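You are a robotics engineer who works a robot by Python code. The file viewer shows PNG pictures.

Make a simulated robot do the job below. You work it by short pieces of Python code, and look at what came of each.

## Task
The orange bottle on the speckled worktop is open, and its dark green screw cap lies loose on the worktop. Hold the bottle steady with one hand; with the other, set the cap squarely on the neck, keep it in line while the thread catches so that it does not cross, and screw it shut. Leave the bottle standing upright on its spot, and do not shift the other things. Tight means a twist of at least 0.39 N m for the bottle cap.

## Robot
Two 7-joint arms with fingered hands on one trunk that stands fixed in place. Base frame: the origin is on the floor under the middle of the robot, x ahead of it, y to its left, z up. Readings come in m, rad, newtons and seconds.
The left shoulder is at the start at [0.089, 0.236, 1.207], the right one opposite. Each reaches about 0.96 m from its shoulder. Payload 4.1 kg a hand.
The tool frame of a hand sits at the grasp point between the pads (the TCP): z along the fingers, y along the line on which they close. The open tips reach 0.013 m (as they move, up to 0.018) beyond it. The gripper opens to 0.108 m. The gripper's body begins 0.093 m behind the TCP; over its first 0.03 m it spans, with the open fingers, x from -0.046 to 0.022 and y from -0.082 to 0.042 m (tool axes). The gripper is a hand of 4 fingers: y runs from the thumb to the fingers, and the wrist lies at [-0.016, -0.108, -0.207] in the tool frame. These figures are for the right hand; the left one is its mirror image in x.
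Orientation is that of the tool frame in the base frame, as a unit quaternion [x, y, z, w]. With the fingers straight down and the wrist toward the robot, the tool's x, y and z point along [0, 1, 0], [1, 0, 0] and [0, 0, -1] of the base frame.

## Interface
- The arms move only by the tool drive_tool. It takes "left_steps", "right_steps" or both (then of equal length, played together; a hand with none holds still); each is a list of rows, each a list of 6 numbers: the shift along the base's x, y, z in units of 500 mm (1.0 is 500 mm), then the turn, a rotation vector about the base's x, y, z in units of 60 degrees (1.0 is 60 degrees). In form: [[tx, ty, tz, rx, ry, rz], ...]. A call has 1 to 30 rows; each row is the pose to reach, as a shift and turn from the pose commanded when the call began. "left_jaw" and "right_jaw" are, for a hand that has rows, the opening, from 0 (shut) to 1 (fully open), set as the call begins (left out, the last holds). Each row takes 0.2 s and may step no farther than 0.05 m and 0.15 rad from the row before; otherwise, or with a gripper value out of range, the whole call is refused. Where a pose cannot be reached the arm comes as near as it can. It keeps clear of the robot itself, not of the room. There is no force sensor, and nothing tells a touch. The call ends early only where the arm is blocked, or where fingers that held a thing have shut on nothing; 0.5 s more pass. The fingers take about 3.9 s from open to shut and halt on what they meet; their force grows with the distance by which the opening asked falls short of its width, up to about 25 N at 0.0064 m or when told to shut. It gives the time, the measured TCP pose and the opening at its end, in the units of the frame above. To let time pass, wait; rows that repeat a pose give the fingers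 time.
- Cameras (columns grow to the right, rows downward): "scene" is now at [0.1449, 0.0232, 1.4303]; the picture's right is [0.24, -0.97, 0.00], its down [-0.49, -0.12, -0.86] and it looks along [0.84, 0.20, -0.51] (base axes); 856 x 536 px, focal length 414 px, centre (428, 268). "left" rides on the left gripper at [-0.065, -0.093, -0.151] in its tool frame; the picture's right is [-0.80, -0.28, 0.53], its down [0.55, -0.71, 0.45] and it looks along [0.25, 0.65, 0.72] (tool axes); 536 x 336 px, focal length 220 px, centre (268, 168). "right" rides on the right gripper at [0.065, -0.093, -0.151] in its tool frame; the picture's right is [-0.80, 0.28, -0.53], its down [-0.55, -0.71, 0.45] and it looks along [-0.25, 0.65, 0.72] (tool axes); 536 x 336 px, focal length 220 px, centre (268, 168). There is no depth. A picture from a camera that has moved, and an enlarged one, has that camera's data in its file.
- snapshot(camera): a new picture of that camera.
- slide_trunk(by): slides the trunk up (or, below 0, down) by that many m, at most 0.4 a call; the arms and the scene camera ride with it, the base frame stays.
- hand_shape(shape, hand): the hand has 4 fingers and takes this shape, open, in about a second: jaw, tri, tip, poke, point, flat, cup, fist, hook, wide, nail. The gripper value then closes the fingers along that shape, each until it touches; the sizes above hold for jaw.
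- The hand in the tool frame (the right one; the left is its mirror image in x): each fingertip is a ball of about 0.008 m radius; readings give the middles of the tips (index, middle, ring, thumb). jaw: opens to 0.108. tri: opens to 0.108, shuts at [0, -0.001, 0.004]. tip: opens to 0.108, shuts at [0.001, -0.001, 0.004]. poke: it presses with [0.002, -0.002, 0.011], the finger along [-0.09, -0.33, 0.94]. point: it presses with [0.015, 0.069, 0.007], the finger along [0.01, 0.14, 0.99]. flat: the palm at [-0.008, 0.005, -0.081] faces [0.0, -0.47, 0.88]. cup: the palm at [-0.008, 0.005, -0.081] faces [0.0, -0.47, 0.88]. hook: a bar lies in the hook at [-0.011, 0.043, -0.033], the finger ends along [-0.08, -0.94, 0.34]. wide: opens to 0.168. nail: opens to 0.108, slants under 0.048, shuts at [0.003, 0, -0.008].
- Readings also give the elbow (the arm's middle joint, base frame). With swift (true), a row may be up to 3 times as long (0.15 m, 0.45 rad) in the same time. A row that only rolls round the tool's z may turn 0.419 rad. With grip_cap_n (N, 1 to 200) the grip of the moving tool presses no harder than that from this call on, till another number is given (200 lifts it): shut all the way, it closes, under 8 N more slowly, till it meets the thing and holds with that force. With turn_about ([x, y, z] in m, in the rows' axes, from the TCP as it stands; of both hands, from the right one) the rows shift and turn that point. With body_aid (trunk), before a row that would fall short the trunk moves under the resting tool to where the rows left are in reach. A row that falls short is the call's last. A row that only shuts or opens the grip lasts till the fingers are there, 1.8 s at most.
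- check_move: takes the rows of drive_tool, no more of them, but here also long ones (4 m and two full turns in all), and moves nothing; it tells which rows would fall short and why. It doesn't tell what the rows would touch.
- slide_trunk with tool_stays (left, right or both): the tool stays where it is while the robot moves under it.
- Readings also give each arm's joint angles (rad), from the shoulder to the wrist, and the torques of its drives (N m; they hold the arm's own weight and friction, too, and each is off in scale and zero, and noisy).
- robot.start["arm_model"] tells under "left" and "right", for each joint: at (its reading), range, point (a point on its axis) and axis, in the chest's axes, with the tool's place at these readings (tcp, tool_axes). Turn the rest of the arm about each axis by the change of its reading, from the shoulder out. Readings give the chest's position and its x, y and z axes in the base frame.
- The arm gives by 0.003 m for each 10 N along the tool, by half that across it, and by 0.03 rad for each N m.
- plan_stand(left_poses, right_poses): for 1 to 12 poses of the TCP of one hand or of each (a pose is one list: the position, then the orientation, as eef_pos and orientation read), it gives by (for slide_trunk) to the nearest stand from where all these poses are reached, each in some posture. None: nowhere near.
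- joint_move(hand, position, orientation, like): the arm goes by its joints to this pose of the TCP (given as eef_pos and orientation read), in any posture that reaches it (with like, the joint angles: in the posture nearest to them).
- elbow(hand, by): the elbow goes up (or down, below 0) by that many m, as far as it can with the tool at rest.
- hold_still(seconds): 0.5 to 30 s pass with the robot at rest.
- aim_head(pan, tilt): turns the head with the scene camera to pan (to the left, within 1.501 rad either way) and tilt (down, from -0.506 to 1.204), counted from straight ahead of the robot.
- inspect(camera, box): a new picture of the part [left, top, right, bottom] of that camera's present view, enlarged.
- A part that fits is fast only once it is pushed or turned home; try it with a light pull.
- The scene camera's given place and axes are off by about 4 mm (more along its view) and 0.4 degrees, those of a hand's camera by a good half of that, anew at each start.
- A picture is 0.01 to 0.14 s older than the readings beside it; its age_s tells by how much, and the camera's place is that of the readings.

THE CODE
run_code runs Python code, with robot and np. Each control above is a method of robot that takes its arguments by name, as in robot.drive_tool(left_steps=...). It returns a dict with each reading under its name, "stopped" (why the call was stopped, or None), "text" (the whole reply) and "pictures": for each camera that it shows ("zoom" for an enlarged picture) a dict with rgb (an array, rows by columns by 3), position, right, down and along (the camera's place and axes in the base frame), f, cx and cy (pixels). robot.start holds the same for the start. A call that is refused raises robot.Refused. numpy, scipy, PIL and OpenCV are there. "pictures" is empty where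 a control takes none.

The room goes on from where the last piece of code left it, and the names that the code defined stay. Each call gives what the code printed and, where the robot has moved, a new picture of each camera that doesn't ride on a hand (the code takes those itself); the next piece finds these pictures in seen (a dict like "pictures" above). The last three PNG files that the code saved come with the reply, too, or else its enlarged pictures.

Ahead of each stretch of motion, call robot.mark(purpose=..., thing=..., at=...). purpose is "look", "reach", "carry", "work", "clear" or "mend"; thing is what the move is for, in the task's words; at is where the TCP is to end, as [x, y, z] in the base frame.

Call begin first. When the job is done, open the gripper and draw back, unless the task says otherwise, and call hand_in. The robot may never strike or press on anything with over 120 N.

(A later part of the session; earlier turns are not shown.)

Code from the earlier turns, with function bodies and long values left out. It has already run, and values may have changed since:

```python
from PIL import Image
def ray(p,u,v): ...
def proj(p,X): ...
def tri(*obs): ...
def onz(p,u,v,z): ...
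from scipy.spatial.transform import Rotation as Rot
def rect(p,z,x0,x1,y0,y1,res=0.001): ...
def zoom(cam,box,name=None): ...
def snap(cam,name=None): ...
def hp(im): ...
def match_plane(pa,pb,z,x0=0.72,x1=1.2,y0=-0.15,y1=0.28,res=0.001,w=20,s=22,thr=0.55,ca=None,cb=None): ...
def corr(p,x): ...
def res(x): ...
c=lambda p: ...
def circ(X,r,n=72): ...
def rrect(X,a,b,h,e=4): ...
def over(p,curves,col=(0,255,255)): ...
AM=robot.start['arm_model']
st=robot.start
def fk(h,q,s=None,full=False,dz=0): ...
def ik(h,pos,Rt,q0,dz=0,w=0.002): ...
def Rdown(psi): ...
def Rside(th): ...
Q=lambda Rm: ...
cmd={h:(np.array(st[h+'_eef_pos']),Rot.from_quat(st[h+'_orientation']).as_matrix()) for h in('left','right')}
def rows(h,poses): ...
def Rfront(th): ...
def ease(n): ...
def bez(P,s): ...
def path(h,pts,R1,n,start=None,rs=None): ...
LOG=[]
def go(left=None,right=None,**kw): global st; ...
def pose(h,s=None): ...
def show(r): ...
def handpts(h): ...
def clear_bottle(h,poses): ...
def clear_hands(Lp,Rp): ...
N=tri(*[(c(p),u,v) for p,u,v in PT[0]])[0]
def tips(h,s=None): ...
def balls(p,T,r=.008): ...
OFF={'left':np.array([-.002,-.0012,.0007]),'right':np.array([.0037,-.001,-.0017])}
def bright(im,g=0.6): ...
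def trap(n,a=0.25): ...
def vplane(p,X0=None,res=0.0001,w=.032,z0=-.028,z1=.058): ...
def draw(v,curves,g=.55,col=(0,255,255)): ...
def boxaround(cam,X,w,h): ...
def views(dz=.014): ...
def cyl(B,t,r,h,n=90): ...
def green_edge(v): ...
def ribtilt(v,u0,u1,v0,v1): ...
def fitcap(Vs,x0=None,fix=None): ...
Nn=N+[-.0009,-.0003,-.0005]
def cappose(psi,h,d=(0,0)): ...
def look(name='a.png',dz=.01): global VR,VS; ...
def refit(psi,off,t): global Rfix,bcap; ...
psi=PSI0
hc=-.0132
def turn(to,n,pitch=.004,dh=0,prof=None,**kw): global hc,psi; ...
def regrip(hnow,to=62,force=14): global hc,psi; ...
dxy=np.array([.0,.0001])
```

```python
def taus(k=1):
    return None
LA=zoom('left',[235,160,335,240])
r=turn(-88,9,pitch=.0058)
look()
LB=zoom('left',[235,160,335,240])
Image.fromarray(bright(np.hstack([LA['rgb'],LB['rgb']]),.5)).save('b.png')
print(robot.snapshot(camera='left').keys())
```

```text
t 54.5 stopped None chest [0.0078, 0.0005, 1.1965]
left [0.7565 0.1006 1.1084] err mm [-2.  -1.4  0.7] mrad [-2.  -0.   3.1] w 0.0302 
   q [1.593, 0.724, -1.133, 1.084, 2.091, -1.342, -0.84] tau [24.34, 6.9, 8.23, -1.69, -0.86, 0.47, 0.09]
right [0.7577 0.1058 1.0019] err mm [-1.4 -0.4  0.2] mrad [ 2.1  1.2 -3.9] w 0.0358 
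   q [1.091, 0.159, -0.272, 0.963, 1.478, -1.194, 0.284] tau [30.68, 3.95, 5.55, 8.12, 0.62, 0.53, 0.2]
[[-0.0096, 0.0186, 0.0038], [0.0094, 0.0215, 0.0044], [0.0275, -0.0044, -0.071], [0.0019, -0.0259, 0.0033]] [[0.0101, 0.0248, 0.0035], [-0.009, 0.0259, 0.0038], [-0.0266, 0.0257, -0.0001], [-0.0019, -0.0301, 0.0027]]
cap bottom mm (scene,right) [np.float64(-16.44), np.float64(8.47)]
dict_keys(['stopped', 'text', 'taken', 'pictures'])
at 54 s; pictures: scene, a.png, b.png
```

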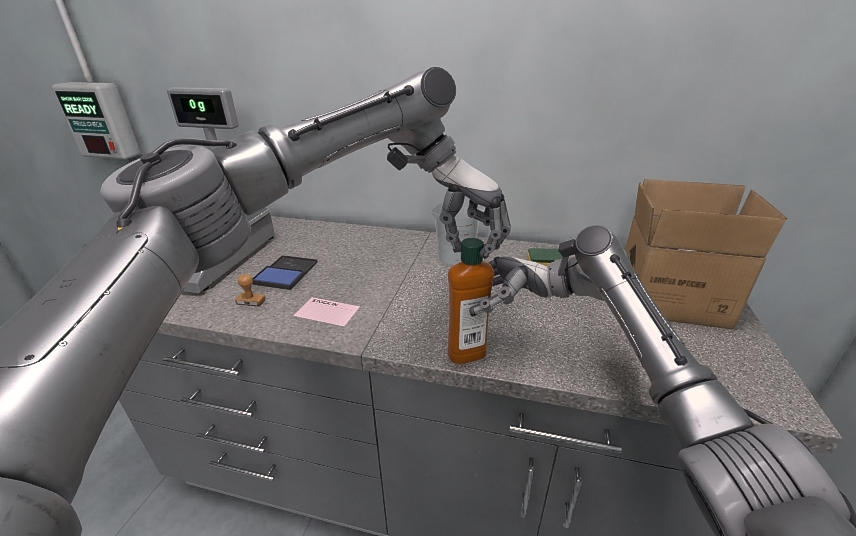

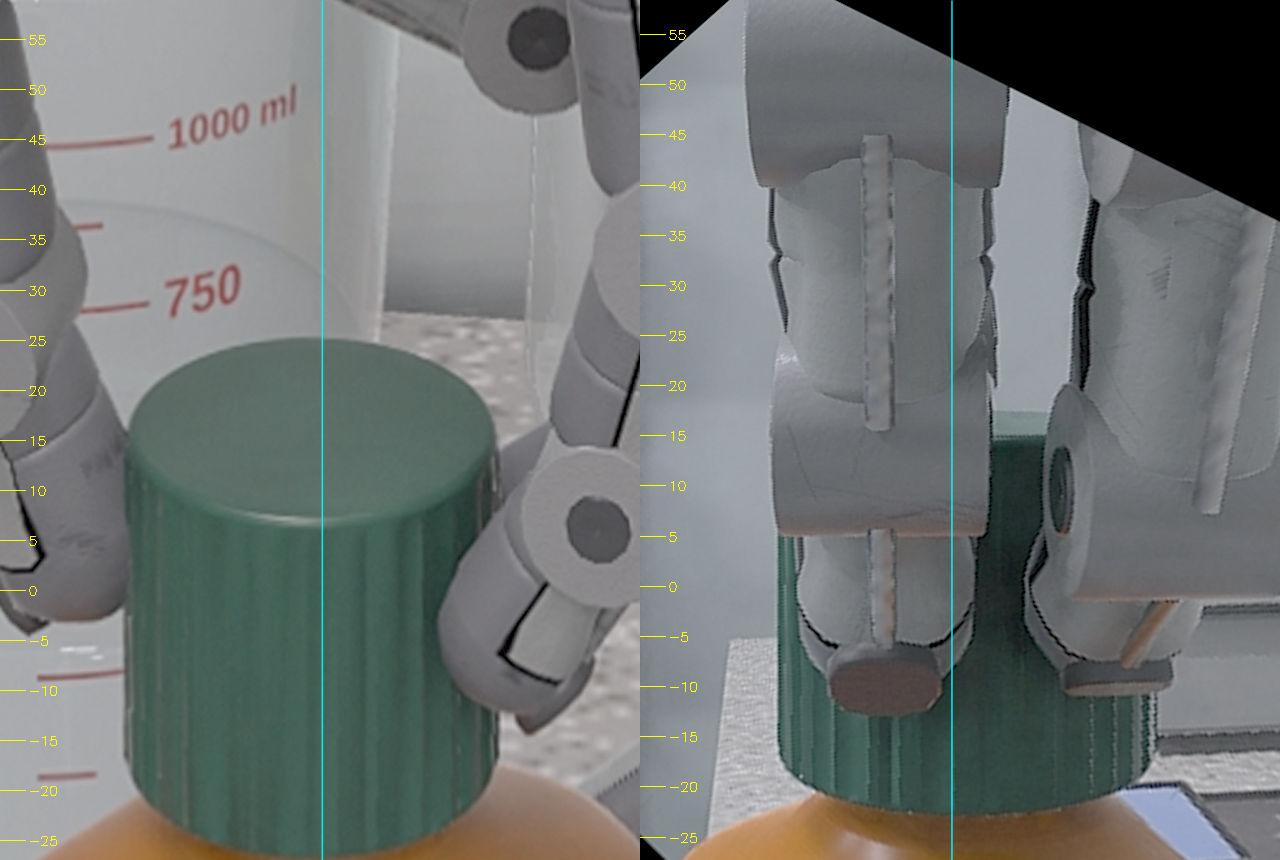

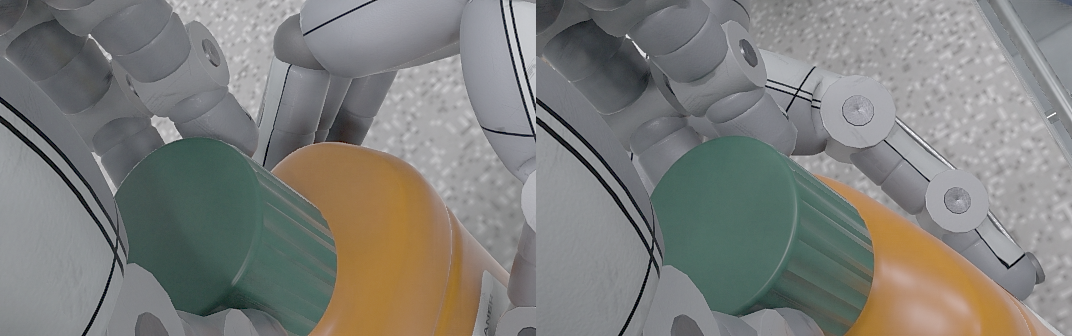

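```python
dxy=np.array([.0005,.0005])
regrip(-.0168,force=20)
LA=zoom('left',[235,160,335,240])
robot.mark(purpose='work',thing='dark green screw cap',at=(cappose(-88,-.019)[0]+OFF['left']).tolist())
r=turn(7,8,pitch=.0054,dh=-.0003)
look()
LB=zoom('left',[235,160,335,240])
Image.fromarray(bright(np.hstack([LA['rgb'],LB['rgb']]),.5)).save('b.png')
```

```text
t 56.2 stopped None chest [0.0078, 0.0004, 1.1965]
left [0.7567 0.1005 1.1082] err mm [-1.8 -1.5  0.5] mrad [-0.   2.   1.1] w 0.0516 
   q [1.593, 0.723, -1.133, 1.082, 2.089, -1.344, -0.84] tau [24.58, 5.81, 9.3, -0.62, -0.31, 0.54, 0.23]
right [0.7575 0.1055 1.002 ] err mm [-1.6 -0.7  0.3] mrad [ 1.1  0.6 -0.7] w 0.0361 
   q [1.091, 0.159, -0.272, 0.963, 1.478, -1.194, 0.283] tau [30.46, 4.31, 5.57, 8.0, 0.47, 0.81, 0.27]
t 59.5 stopped None chest [0.0072, 0.0009, 1.1959]
left [0.7595 0.1043 1.1079] err mm [-1.5 -0.6 -0.5] mrad [3.4 5.3 1.6] w 0.0516 
   q [1.873, 0.565, -1.676, 1.354, 1.468, -1.716, 2.169] tau [24.1, 5.95, 7.71, -4.38, -1.73, -0.35, 0.15]
right [0.7575 0.105  1.002 ] err mm [-1.6 -1.2  0.3] mrad [ 4.6 -0.1 -3.4] w 0.0362 
   q [1.091, 0.159, -0.271, 0.963, 1.478, -1.194, 0.281] tau [30.02, 4.42, 5.68, 8.44, 0.58, 0.77, 0.27]
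t 61.4 stopped None chest [0.0073, 0.0008, 1.1959]
left [0.7593 0.1042 1.1077] err mm [-1.7 -0.7 -0.7] mrad [ 1.9  7.8 -2.2] w 0.0294 
   q [1.873, 0.565, -1.676, 1.356, 1.468, -1.716, 2.169] tau [23.65, 6.37, 7.7, -4.5, -1.76, -0.12, 0.24]
right [0.7588 0.1048 1.0033] err mm [-0.3 -1.4  1.6] mrad [ 4.6 -0.1 -3.4] w 0.0363 
   q [1.091, 0.159, -0.271, 0.962, 1.48, -1.194, 0.279] tau [29.94, 3.4, 5.87, 8.18, 0.78, 0.63, 0.32]
[[-0.0089, 0.0181, 0.0042], [0.0099, 0.0173, 0.0041], [0.0273, -0.0077, -0.0656], [0.0023, -0.0265, 0.0025]]
t 63.5 stopped None chest [0.0068, 0.0013, 1.1956]
left [0.7588 0.1028 1.1094] err mm [-2.4 -0.6  2.1] mrad [ 4.3 -1.2  1. ] w 0.0273 
   q [1.812, 0.84, -1.641, 1.682, 1.237, -1.189, 1.463] tau [21.21, 4.74, 8.99, -3.74, -1.17, 0.29, 0.21]
right [0.7575 0.1055 1.0026] err mm [-1.6 -0.7  0.9] mrad [ 1.7 -1.7 -2.1] w 0.0365 
   q [1.091, 0.159, -0.271, 0.963, 1.478, -1.192, 0.281] tau [29.46, 4.66, 5.52, 8.26, 0.4, 0.88, 0.33]
[[-0.0102, 0.0183, 0.004], [0.0099, 0.0173, 0.0041], [0.0269, -0.0038, -0.0708], [0.0023, -0.0265, 0.0025]] [[0.009, 0.0252, 0.0035], [-0.009, 0.0259, 0.0038], [-0.0266, 0.0257, -0.0001], [-0.0033, -0.0312, 0.0037]]
cap bottom mm (scene,right) [np.float64(23.21), np.float64(-17.95)]
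at 63 s; pictures: scene, a.png, b.png
```

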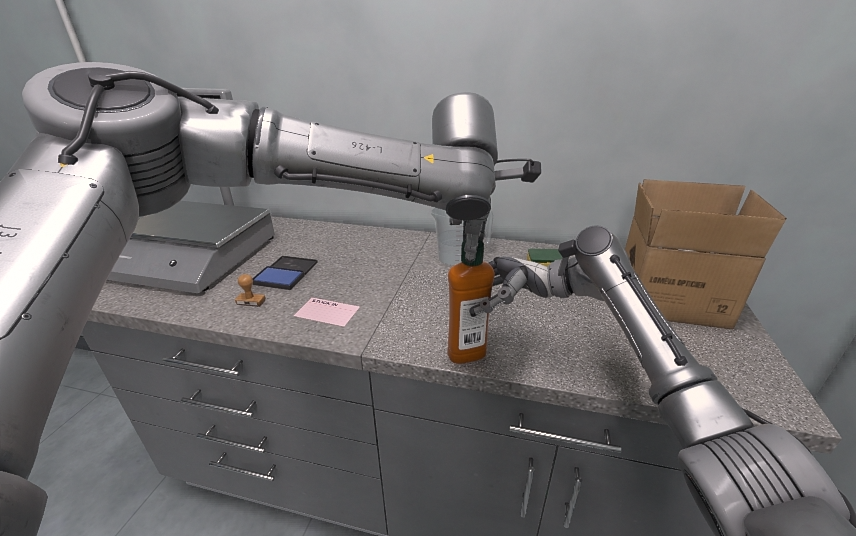

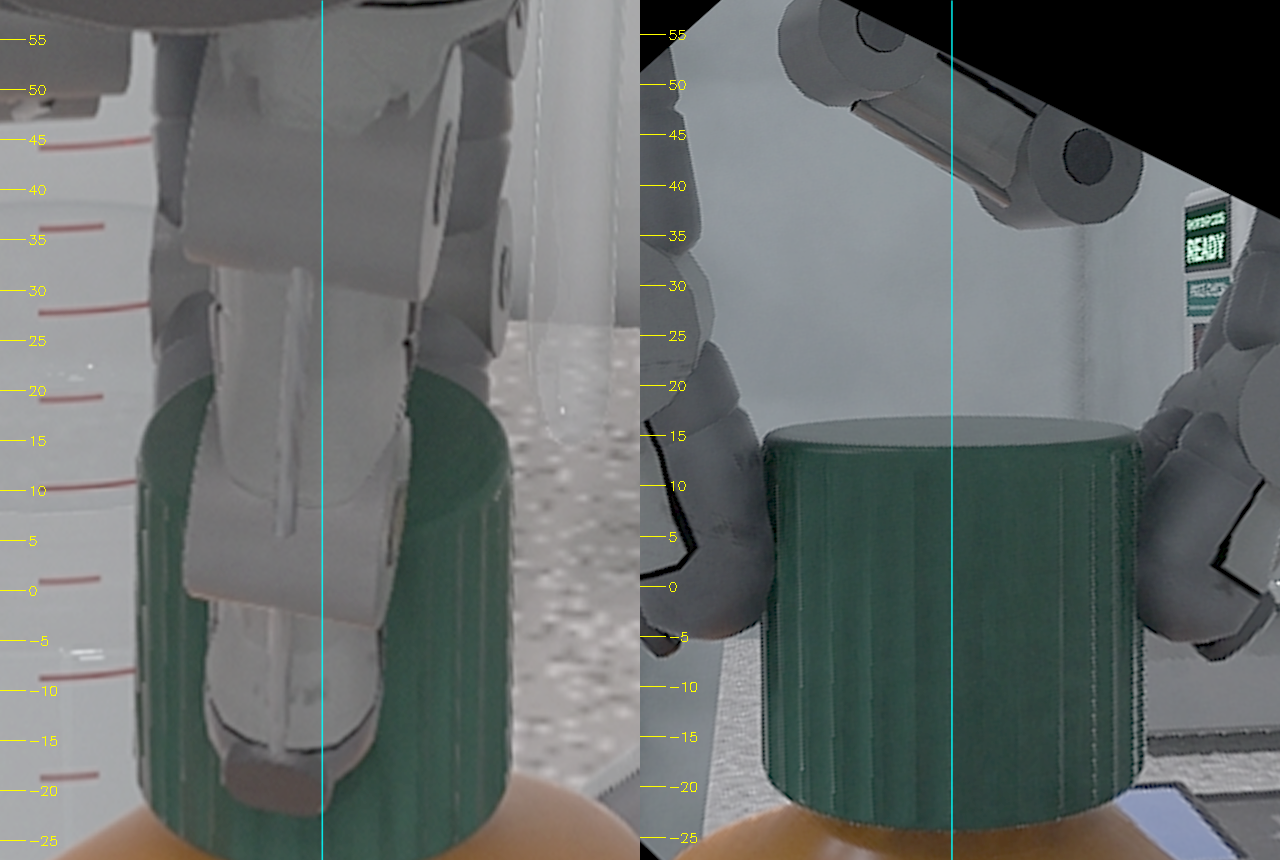

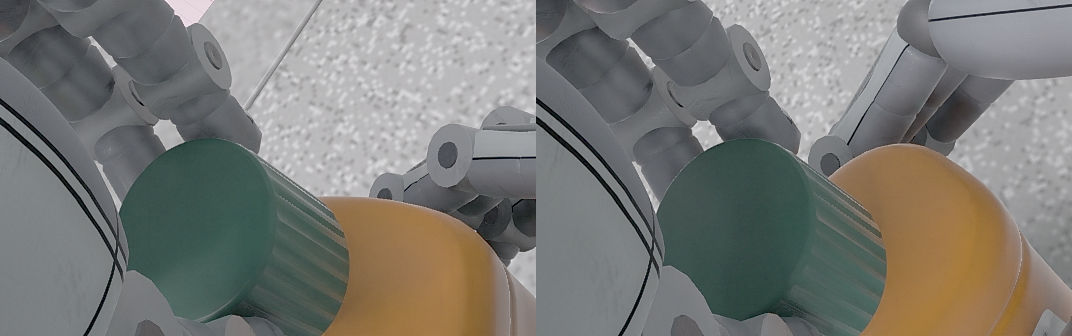

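```python
LA=LB
r=turn(-41,7,pitch=.0054,dh=.0003)
look()
LB=zoom('left',[235,160,335,240])
Image.fromarray(bright(np.hstack([LA['rgb'],LB['rgb']]),.5)).save('b.png')
```

```text
t 66.1 stopped None chest [0.0057, 0.0013, 1.1949]
left [0.759  0.1006 1.1064] err mm [-1.3 -1.8 -0.5] mrad [-2.8 -3.5 -1.3] w 0.0278 
   q [1.7, 0.922, -1.471, 1.581, 1.63, -0.869, 0.351] tau [21.03, 4.37, 9.35, -2.89, -0.73, 0.42, 0.13]
right [0.7574 0.1056 1.0026] err mm [-1.7 -0.6  0.9] mrad [ 3.2 -2.5 -3. ] w 0.0358 
   q [1.089, 0.159, -0.271, 0.965, 1.478, -1.192, 0.281] tau [29.62, 4.24, 5.7, 7.73, 0.32, 0.83, 0.22]
[[-0.0102, 0.0191, 0.0044], [0.0099, 0.0173, 0.0041], [0.0269, -0.0038, -0.0708], [0.0023, -0.0265, 0.0025]] [[0.0075, 0.0253, 0.0044], [-0.009, 0.0259, 0.0038], [-0.0266, 0.0257, -0.0001], [-0.0032, -0.0307, 0.0017]]
cap bottom mm (scene,right) [np.float64(23.2), np.float64(-18.76)]
at 66 s; pictures: scene, a.png, b.png
```

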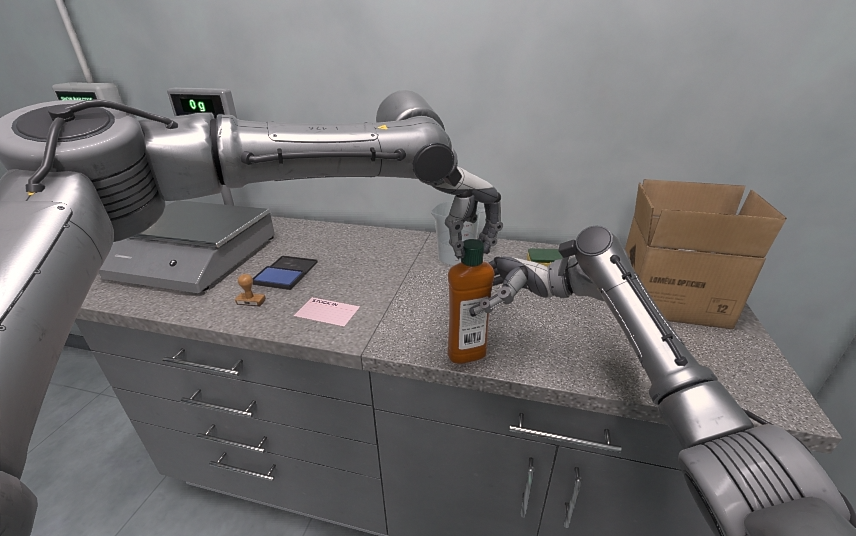

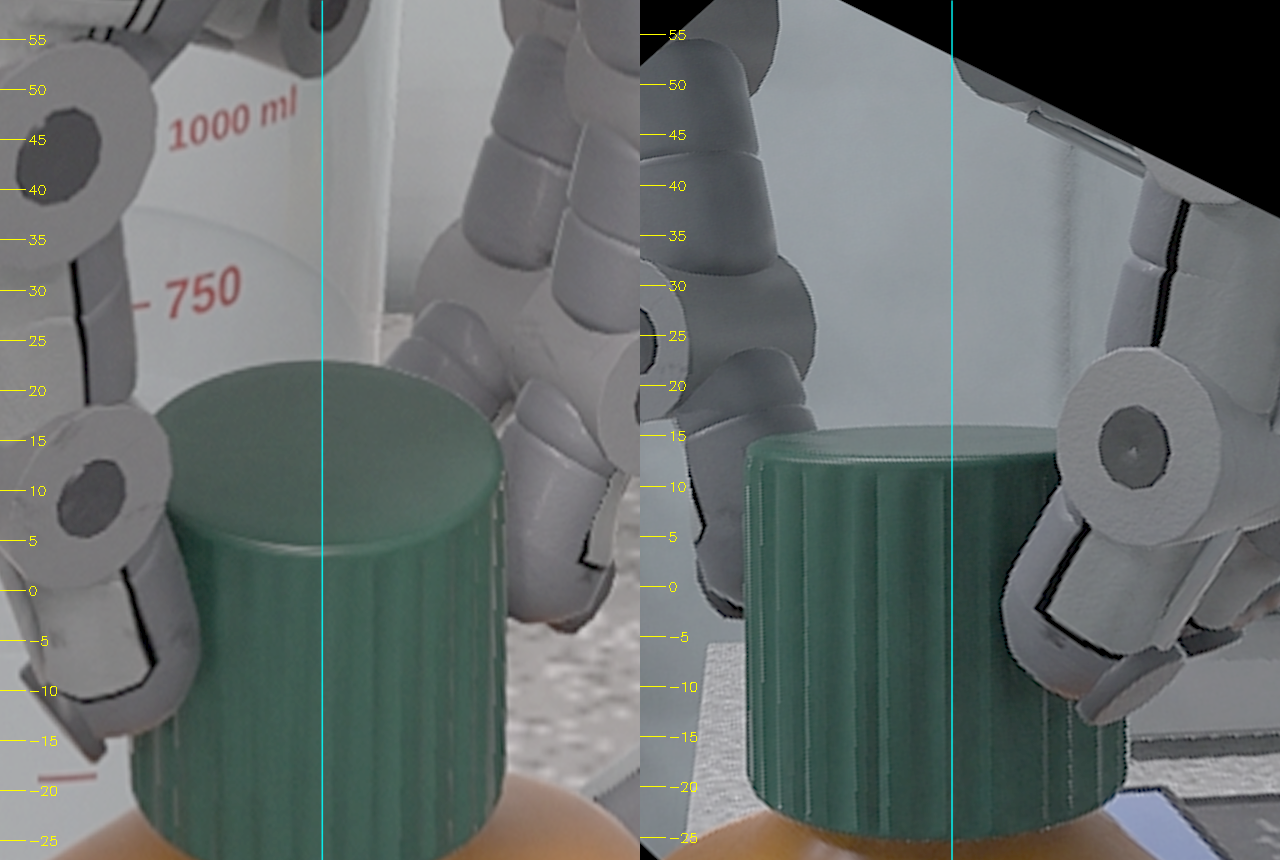

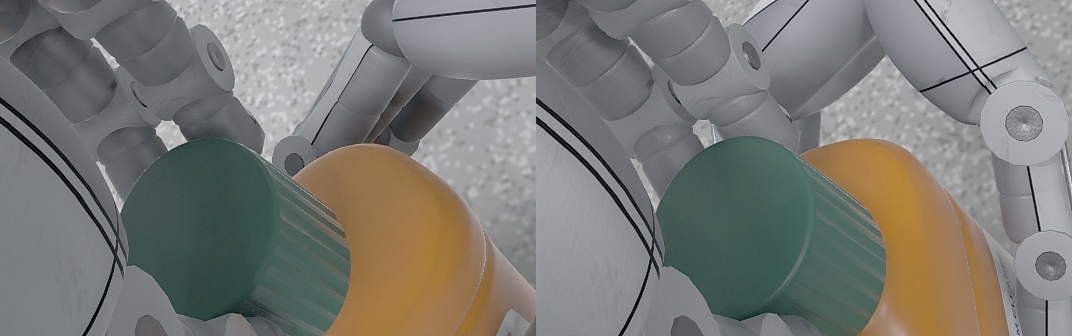

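```python
LA=LB
bcap=np.array([.0007,-.003,.0238]);dxy=np.array([.0005,.0007])
r=turn(-88,7,pitch=.0054)
def views(dz=.014):
    s=zoom('scene',boxaround('scene',N+[0,0,-.005],142,89));r=zoom('right',boxaround('right',N+[0,0,-.005],240,160))
    return vplane(s,z0=-.043,z1=.043),vplane(r,z0=-.043,z1=.043)
look()
LB=zoom('left',[235,160,335,240])
Image.fromarray(bright(np.hstack([LA['rgb'],LB['rgb']]),.5)).save('b.png')
```

```text
t 68.1 stopped None chest [0.0062, 0.0012, 1.1952]
left [0.7566 0.0996 1.1065] err mm [-2.5 -1.5  0.4] mrad [-4.  -2.1  3.1] w 0.0275 
   q [1.604, 0.728, -1.164, 1.087, 2.112, -1.321, -0.846] tau [24.43, 5.94, 8.44, -0.67, -0.09, 0.22, 0.26]
right [0.7575 0.1059 1.0027] err mm [-1.6 -0.3  1. ] mrad [ 5.6 -3.8 -2.5] w 0.0358 
   q [1.089, 0.159, -0.271, 0.969, 1.477, -1.192, 0.283] tau [28.58, 4.95, 5.63, 7.45, -0.04, 0.91, 0.34]
[[-0.0102, 0.0184, 0.0039], [0.0093, 0.0185, 0.0036], [0.0269, -0.0038, -0.0708], [0.0023, -0.0265, 0.0025]] [[0.0075, 0.0253, 0.0044], [-0.009, 0.0259, 0.0038], [-0.0266, 0.0257, -0.0001], [-0.0032, -0.0307, 0.0017]]
cap bottom mm (scene,right) [np.float64(-19.54), np.float64(-19.17)]
at 68 s; pictures: scene, a.png, b.png
```

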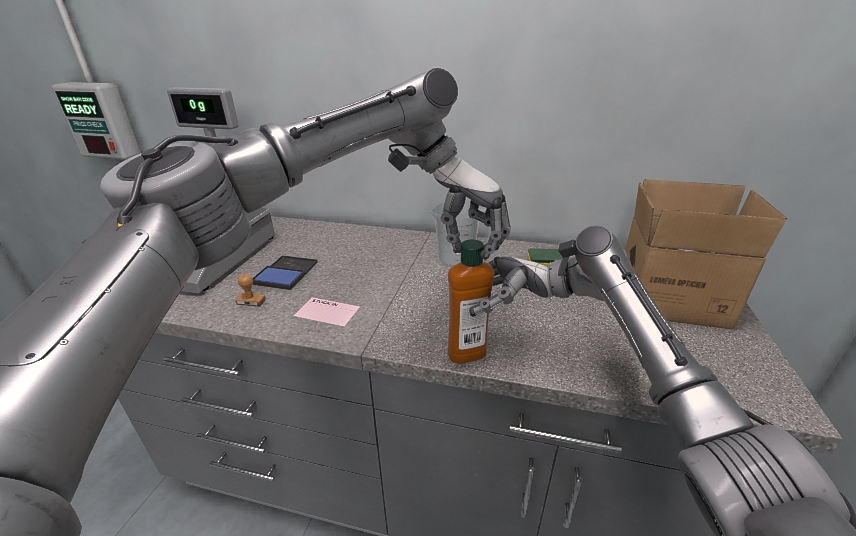

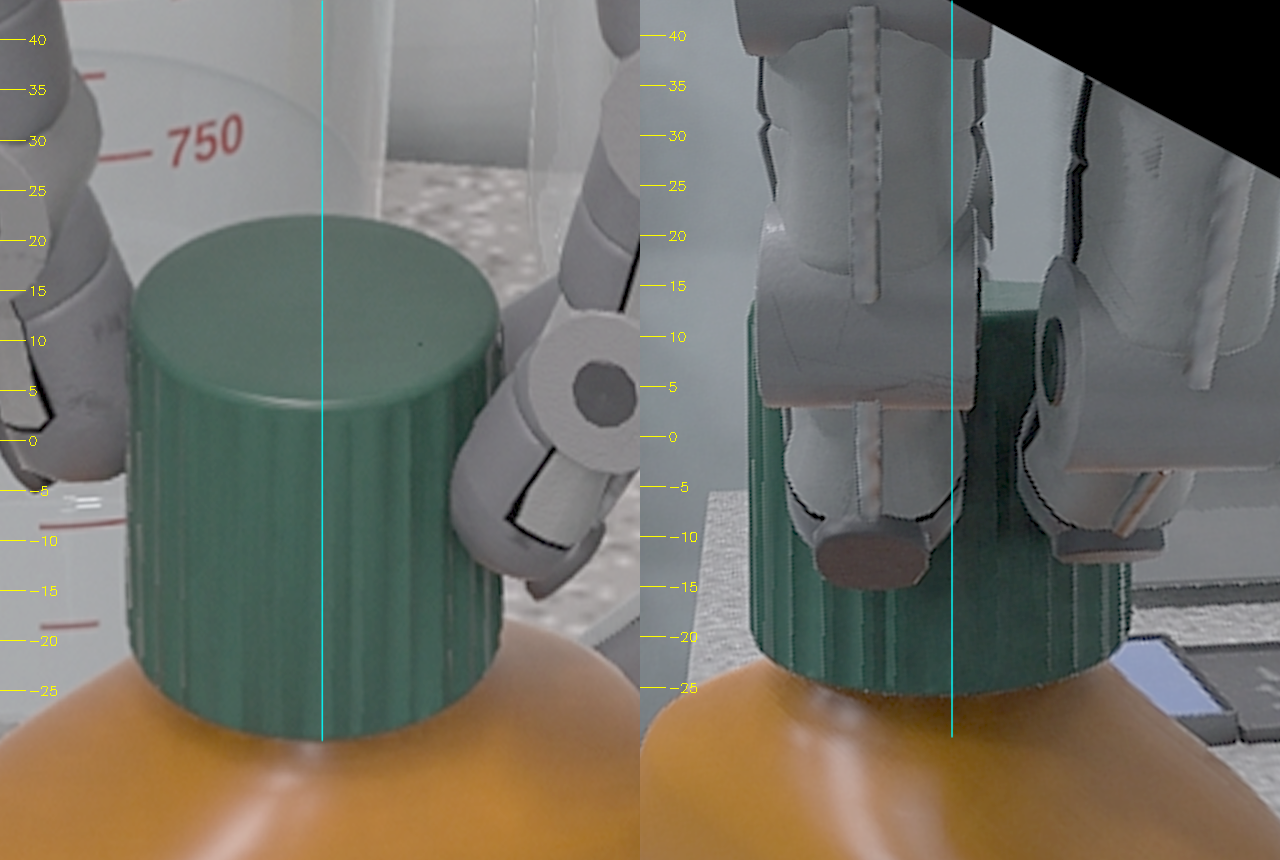

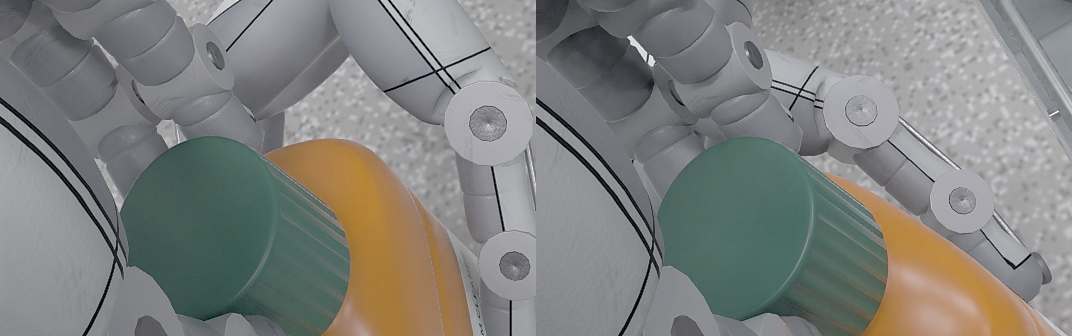

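```python
regrip(-.0192,to=55,force=25)
LA=zoom('left',[235,160,335,240]);BASE=st
SA=zoom('scene',[390,240,590,365])
robot.mark(purpose='work',thing='dark green screw cap',at=(cappose(-40,-.021)[0]+OFF['left']).tolist())
r=turn(20,6,pitch=.0054)
look()
LB=zoom('left',[235,160,335,240])
Image.fromarray(bright(np.hstack([LA['rgb'],LB['rgb']]),.5)).save('b.png')
```

```text
t 69.8 stopped None chest [0.007, 0.0003, 1.197]
left [0.7568 0.0998 1.1063] err mm [-2.3 -1.3  0.2] mrad [-4.  -2.1  3.1] w 0.052 
   q [1.604, 0.728, -1.164, 1.084, 2.112, -1.321, -0.846] tau [24.94, 6.13, 9.13, -0.53, -0.36, 0.49, 0.18]
right [0.7578 0.1056 1.0025] err mm [-1.3 -0.6  0.8] mrad [ 4.   0.2 -0.9] w 0.0358 
   q [1.091, 0.159, -0.271, 0.963, 1.478, -1.194, 0.281] tau [29.5, 4.16, 5.36, 8.2, 0.48, 0.5, 0.29]
t 73.1 stopped None chest [0.0071, -0.0001, 1.196]
left [0.76   0.1038 1.1066] err mm [-2.  -2.4  0.6] mrad [ 1.3 -2.5  3.4] w 0.0515 
   q [1.894, 0.6, -1.721, 1.424, 1.449, -1.62, 2.112] tau [23.01, 5.56, 7.03, -5.02, -1.71, -0.36, 0.16]
right [0.7578 0.105  1.0023] err mm [-1.3 -1.2  0.6] mrad [ 4.   0.2 -0.9] w 0.0353 
   q [1.091, 0.159, -0.271, 0.962, 1.478, -1.192, 0.279] tau [29.95, 4.41, 5.61, 8.31, 0.64, 0.67, 0.24]
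t 75.0 stopped None chest [0.007, -0.0001, 1.196]
left [0.7599 0.1039 1.1065] err mm [-2.1 -2.3  0.5] mrad [ 2.6 -5.   3.4] w 0.0246 
   q [1.894, 0.6, -1.723, 1.424, 1.447, -1.618, 2.11] tau [23.1, 5.78, 8.42, -4.92, -1.31, -0.06, 0.08]
right [0.7576 0.105  1.0025] err mm [-1.5 -1.2  0.8] mrad [ 5.  -1.5 -1. ] w 0.0359 
   q [1.091, 0.159, -0.271, 0.962, 1.48, -1.194, 0.278] tau [30.1, 3.88, 5.29, 8.43, 0.5, 0.85, 0.33]
[[-0.01, 0.0162, 0.0054], [0.0097, 0.0186, 0.0046], [0.0266, -0.0073, -0.0648], [0.0025, -0.0278, 0.0031]]
t 76.7 stopped None chest [0.0065, 0.0006, 1.1962]
left [0.7623 0.1022 1.1044] err mm [-0.4 -2.3 -1.1] mrad [ 4.9 -3.4 -0.9] w 0.0229 
   q [1.855, 0.78, -1.696, 1.644, 1.264, -1.292, 1.676] tau [23.03, 4.99, 9.43, -4.41, -1.44, 0.05, 0.2]
right [0.7578 0.1055 1.0024] err mm [-1.3 -0.7  0.7] mrad [ 2.1  1.2 -3.9] w 0.0356 
   q [1.091, 0.159, -0.271, 0.963, 1.478, -1.192, 0.281] tau [30.11, 3.48, 5.13, 8.29, 0.42, 0.63, 0.32]
[[-0.01, 0.0162, 0.0054], [0.0097, 0.0186, 0.0046], [0.0272, -0.0041, -0.0717], [0.002, -0.0266, 0.0026]] [[0.0088, 0.0242, 0.0054], [-0.0093, 0.0261, 0.0037], [-0.0266, 0.0257, -0.0001], [-0.0021, -0.0298, 0.0027]]
cap bottom mm (scene,right) [np.float64(-19.54), np.float64(-21.29)]
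at 77 s; pictures: scene, a.png, b.png
```

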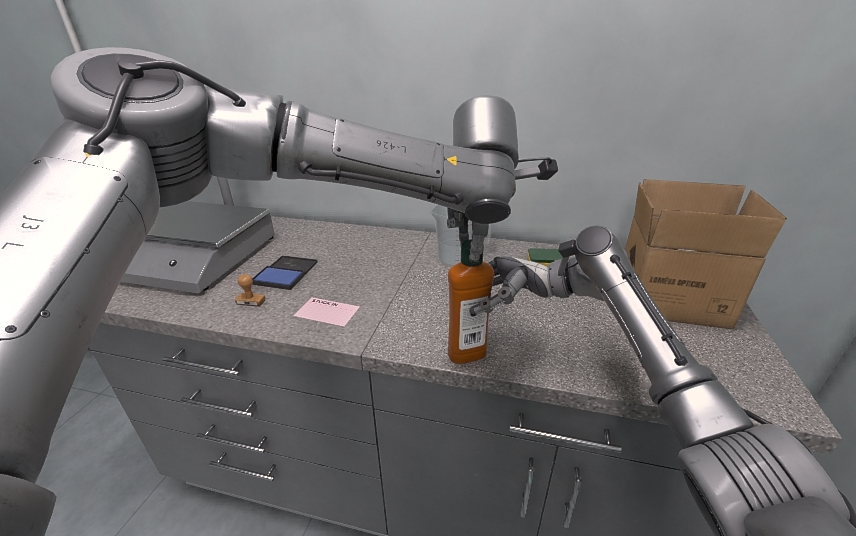

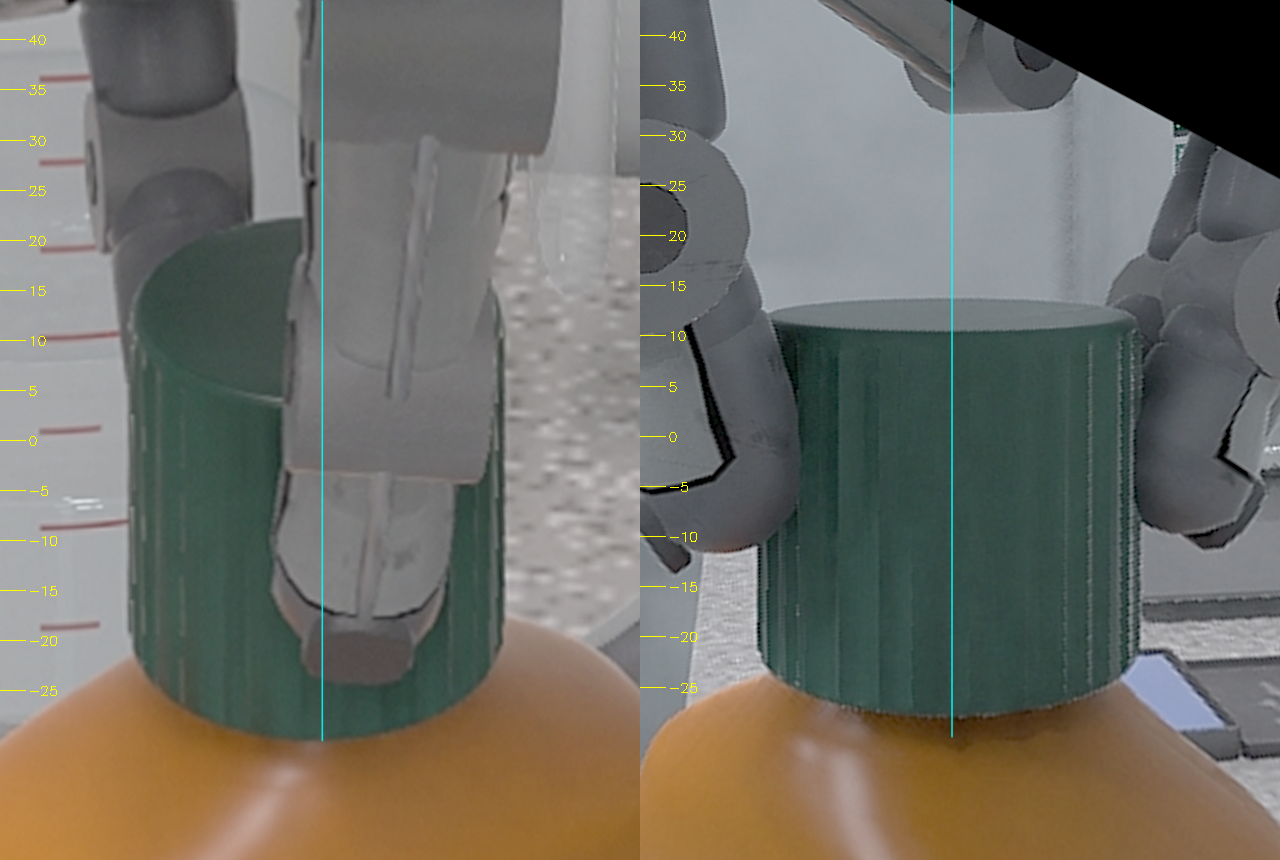

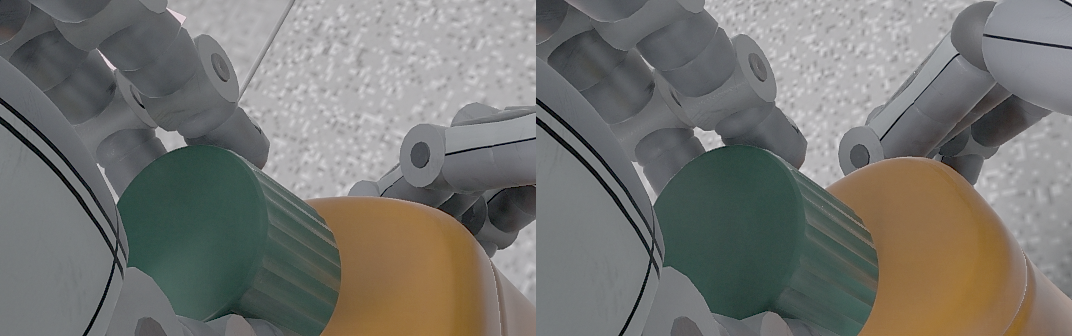

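```python
def step(to,n=5,**kw):
    global LA,LB
    LA=LB
    r=turn(to,n,**kw)
    look()
    LB=zoom('left',[235,160,335,240])
    Image.fromarray(bright(np.hstack([LA['rgb'],LB['rgb']]),.5)).save('b.png')
bcap=np.array([.0007,-.0035,.0238])
step(-10,pitch=.004)
```

```text
t 78.2 stopped None chest [0.0065, 0.0008, 1.196]
left [0.7603 0.1014 1.1052] err mm [-2.7 -1.4  0.1] mrad [ 5.1 -6.1  0.4] w 0.0209 
   q [1.798, 0.888, -1.644, 1.689, 1.288, -0.993, 1.161] tau [21.48, 5.21, 10.24, -3.98, -1.33, 0.41, 0.19]
right [0.7576 0.1058 1.0024] err mm [-1.5 -0.4  0.7] mrad [ 2.1  1.2 -3.9] w 0.0356 
   q [1.091, 0.159, -0.271, 0.965, 1.478, -1.192, 0.283] tau [29.34, 4.71, 5.6, 8.63, 0.38, 0.89, 0.33]
[[-0.01, 0.0162, 0.0054], [0.0085, 0.0174, 0.004], [0.0272, -0.0041, -0.0717], [0.002, -0.0266, 0.0026]] [[0.0088, 0.0242, 0.0054], [-0.0093, 0.0261, 0.0037], [-0.0266, 0.0257, -0.0001], [-0.0021, -0.0298, 0.0027]]
cap bottom mm (scene,right) [np.float64(-20.13), np.float64(-21.71)]
at 78 s; pictures: scene, a.png, b.png
```

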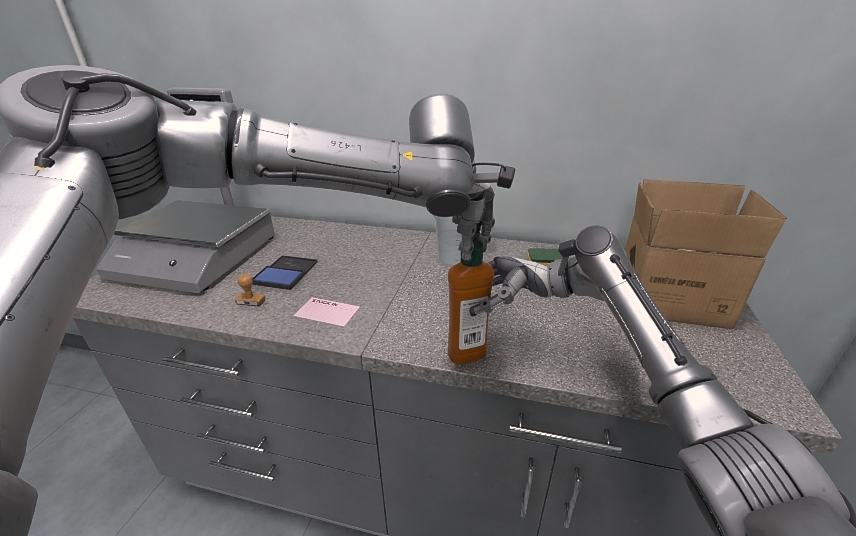

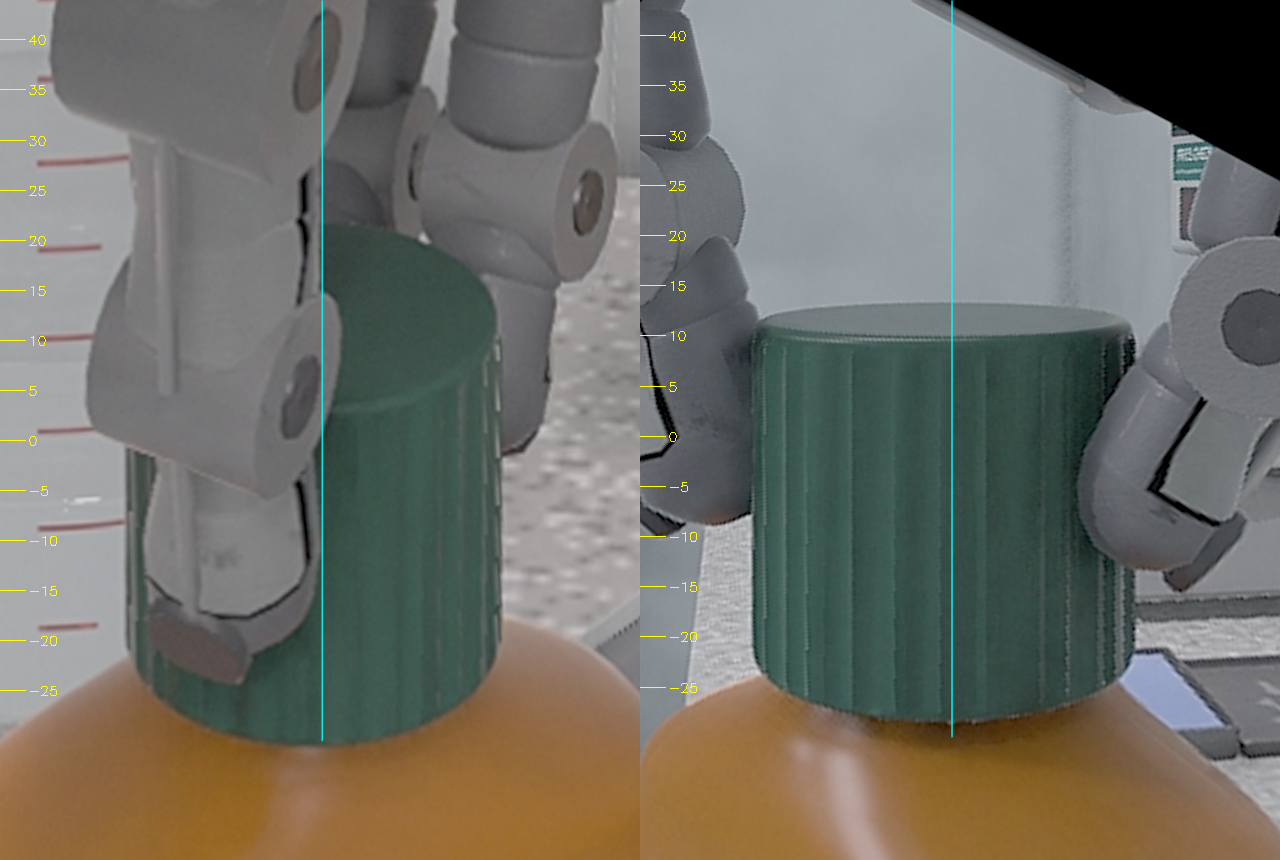

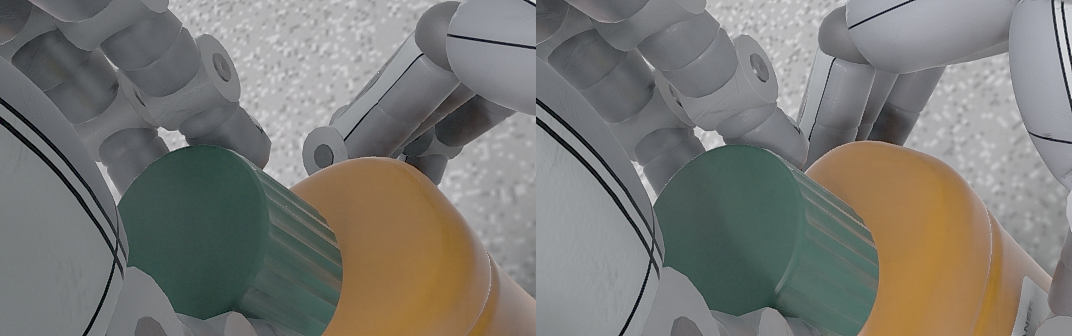

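```python
step(-40,pitch=.005)
```

```text
t 79.7 stopped None chest [0.0066, 0.0011, 1.1965]
left [0.7586 0.1007 1.1038] err mm [-3.3 -0.7 -0.9] mrad [-2.8 -3.5 -0.9] w 0.0209 
   q [1.728, 0.92, -1.524, 1.587, 1.632, -0.836, 0.382] tau [22.54, 6.25, 10.34, -4.45, -1.53, 0.69, 0.08]
right [0.7574 0.1058 1.0028] err mm [-1.7 -0.4  1.1] mrad [ 2.1  1.2 -3.9] w 0.0356 
   q [1.091, 0.159, -0.271, 0.963, 1.478, -1.192, 0.283] tau [29.19, 4.38, 5.35, 8.44, 0.36, 0.52, 0.27]
[[-0.01, 0.0162, 0.0054], [0.0098, 0.0168, 0.0035], [0.0272, -0.0041, -0.0717], [0.0018, -0.0283, 0.0039]] [[0.0088, 0.0242, 0.0054], [-0.0093, 0.0261, 0.0037], [-0.0266, 0.0257, -0.0001], [-0.0021, -0.0298, 0.0027]]
cap bottom mm (scene,right) [np.float64(-19.92), np.float64(-19.56)]
at 80 s; pictures: scene, a.png, b.png
```

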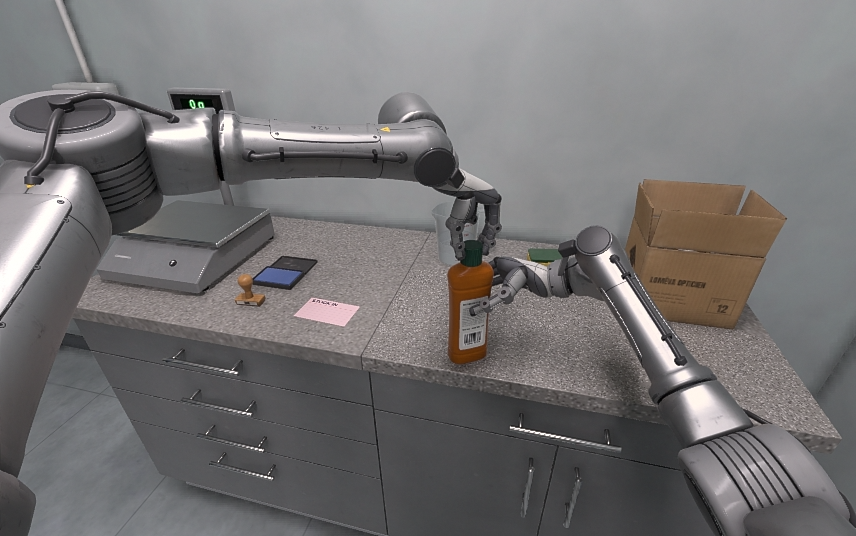

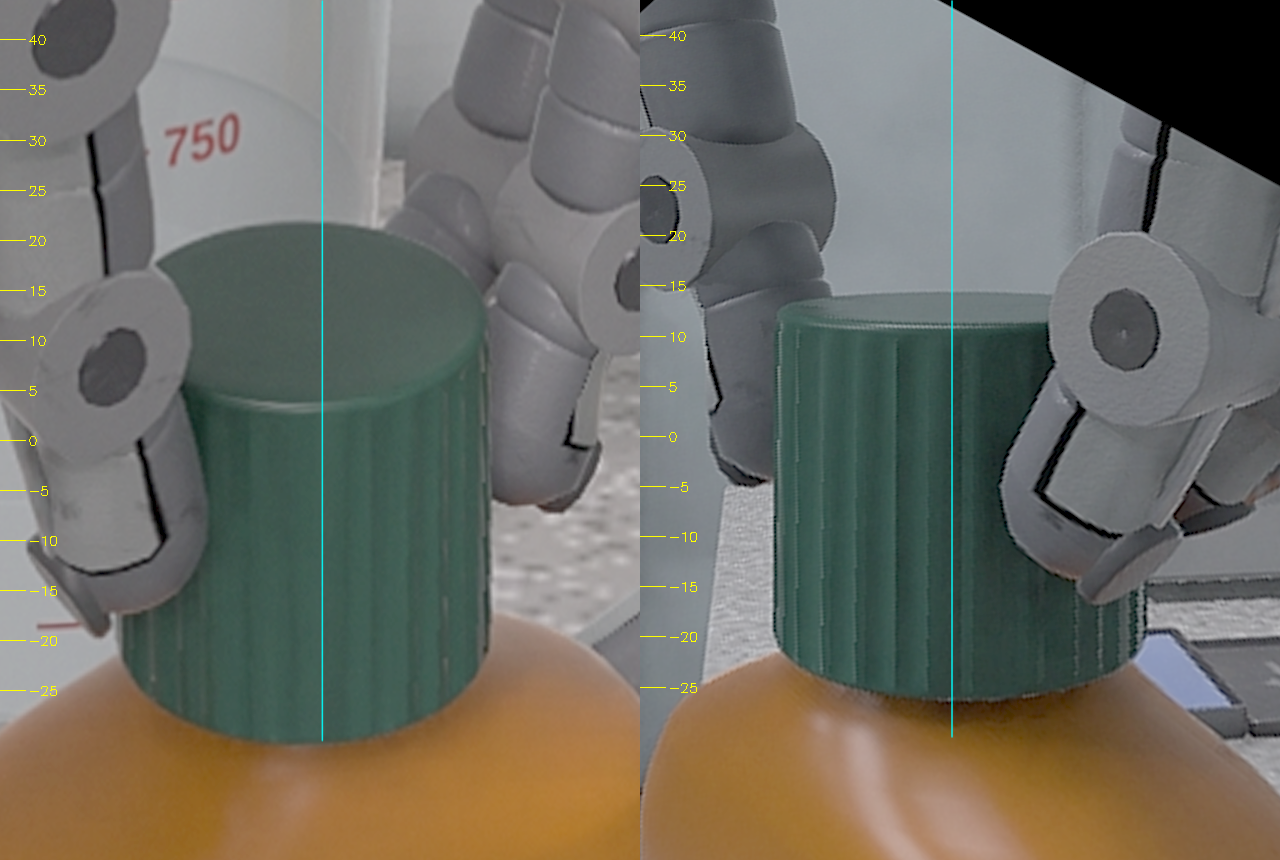

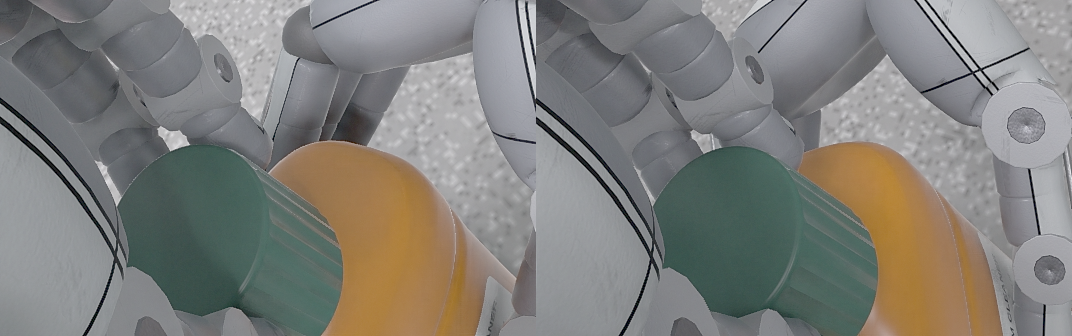

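```python
def frames(h,q,s):
    m=AM[h];Rm=np.eye(3);Rs=[];Rc=np.array(s['chest axes']).T
    for i in range(7):
        a=np.array(m['axis'][i]);Rm=Rm@Rot.from_rotvec(a/np.linalg.norm(a)*(q[i]-m['at'][i])).as_matrix();Rs.append(Rc@Rm)
    return Rs
def greg(h,s):
    q=s[h+'_joint angles'];_,_,P,A=fk(h,q,s,True);Rs=frames(h,q,s);Y=np.zeros((7,28))
    for j in range(7):
        for i in range(j,7):Y[j,3*i:3*i+3]=np.cross([0,0,9.81],A[j])@Rs[i]
        Y[j,21+j]=1
    return Y
SG=np.array([.45,.45,.45,.35,.12,.12,.05])
def gfit(h,S):
    Y=np.vstack([greg(h,s)/SG[:,None] for s in S]);t=np.concatenate([np.array(s[h+'_joint torques'])/SG for s in S])
    pr=np.diag(1/np.r_[[3]*12,[.3]*6,[.2]*3,SG])
    w=np.linalg.lstsq(np.vstack([Y,pr]),np.r_[t,np.zeros(28)],rcond=None)[0]
    print(h,'rms',((Y@w-t).reshape(-1,7)*SG).std(0));return w
def wrench(h,s,X):
    _,_,P,A=fk(h,s[h+'_joint angles'],s,True);J=np.c_[np.cross(A,X-P),A]
    d=np.array(s[h+'_joint torques'])-greg(h,s)@GW[h]
    pr=np.diag(1/np.array([20,20,20,.12,.12,3]));Am=np.vstack([J/SG[:,None],pr])
    return np.linalg.lstsq(Am,np.r_[d/SG,np.zeros(6)],rcond=None)[0],np.sqrt(np.linalg.inv(Am.T@Am)[5,5])
ALL=[robot.start]+[s for _,s in LOG]
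GW={'left':gfit('left',[s for s in ALL if s['t']<23.5 or s['left_grip_width']>.045])}
for s in ALL[4:]:
    w,e=wrench('left',s,Nn);print(s['t'],s['left_grip_width'],np.round(w,2),round(e,2))
```

```text
left rms [0.3447 0.3757 0.3591 0.3619 0.0581 0.0608 0.0442]
16.0 0.0273 [-0.06 -0.31 -0.27  0.04 -0.04 -0.02] 0.08
18.1 0.0275 [-0.11 -0.02  0.53 -0.07  0.03 -0.04] 0.08
20.8 0.0277 [-0.05  0.49 -0.23 -0.08 -0.01 -0.02] 0.08
21.9 0.0278 [ 0.07  0.1  -0.15 -0.03  0.01  0.07] 0.08
23.2 0.0277 [-0.27  0.23  0.59 -0.02  0.05  0.02] 0.08
24.3 0.0287 [ 1.44  0.5  -3.47  0.02 -0.01  0.02] 0.08
27.2 0.0288 [ 0.52  0.36 -4.15 -0.04 -0.   -0.03] 0.08
30.7 0.0278 [ 0.5   0.31 -3.35  0.02  0.03 -0.01] 0.08
32.4 0.052 [-0.14  0.45  0.16 -0.04  0.03  0.05] 0.08
35.7 0.052 [ 0.55  0.44 -0.27  0.02  0.04 -0.11] 0.09
37.6 0.0309 [ 0.84  0.3   0.04 -0.03  0.01  0.  ] 0.09
41.5 0.0296 [-0.07 -0.95 -2.15  0.02  0.04 -0.04] 0.09
43.9 0.0519 [-0.02 -0.58 -0.46  0.01  0.    0.07] 0.09
48.0 0.0519 [-0.18 -0.8   0.1   0.   -0.02  0.05] 0.09
49.9 0.0303 [-0.06 -0.25 -0.56 -0.02  0.03 -0.03] 0.09
52.2 0.0305 [-0.7   1.14  0.17 -0.04 -0.03 -0.05] 0.08
54.5 0.0302 [ 1.61  1.56 -0.3   0.    0.02 -0.01] 0.09
56.2 0.0516 [ 0.1  -0.27  0.18  0.    0.    0.06] 0.09
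59.5 0.0516 [-0.2  -0.24  0.4   0.03 -0.01 -0.03] 0.09
61.4 0.0294 [ 0.99 -0.24 -0.36 -0.02 -0.    0.  ] 0.09
63.5 0.0273 [-0.05 -0.09 -1.65 -0.03  0.01  0.03] 0.08
66.1 0.0278 [-1.06  0.43 -2.12  0.01  0.03 -0.06] 0.09
68.1 0.0275 [-1.31  0.21 -0.11 -0.02  0.01  0.02] 0.09
69.8 0.052 [-0.06  0.01  0.62  0.02 -0.02 -0.01] 0.09
73.1 0.0515 [ 0.72  0.36 -0.88  0.08  0.   -0.  ] 0.09
75.0 0.0246 [-0.31 -0.49 -0.45 -0.09  0.08 -0.08] 0.09
76.7 0.0229 [-0.85 -0.2   0.75  0.01  0.02  0.05] 0.08
78.2 0.0209 [-0.04  0.43 -0.22 -0.03 -0.    0.01] 0.08
79.7 0.0209 [ 1.23  1.74  0.65  0.01  0.   -0.02] 0.09
at 80 s; pictures: none, as the robot has not moved
```

```python
dxy=np.array([.0003,.0002])
step(-65,pitch=.005);print(wrench('left',st,Nn))
```

```text
t 81.2 stopped None chest [0.0066, 0.001, 1.1965]
left [0.7576 0.0986 1.1038] err mm [-2.7 -1.6 -0.6] mrad [-2.  -0.4 11.4] w 0.0221 
   q [1.642, 0.857, -1.332, 1.377, 1.96, -1.004, -0.309] tau [24.5, 5.34, 9.95, -2.32, -1.19, 0.78, -0.24]
right [0.759  0.1067 1.0023] err mm [-0.1  0.5  0.6] mrad [  3.6   2.  -15.6] w 0.0359 
   q [1.084, 0.161, -0.274, 0.977, 1.468, -1.183, 0.298] tau [29.56, 4.19, 5.26, 8.18, 0.69, 0.08, 0.09]
[[-0.008, 0.0167, 0.0048], [0.0098, 0.0168, 0.0035], [0.0272, -0.0041, -0.0717], [0.0028, -0.0273, 0.0029]] [[0.0093, 0.0247, 0.0035], [-0.0104, 0.025, 0.0037], [-0.0274, 0.0248, 0.0003], [-0.0036, -0.0307, 0.003]]
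cap bottom mm (scene,right) [np.float64(-20.5), np.float64(-21.24)]
(array([ 1.2554,  0.4851,  0.7799,  0.1065, -0.0146, -0.4301]), np.float64(0.09246853089350977))
at 81 s; pictures: scene, a.png, b.png
```

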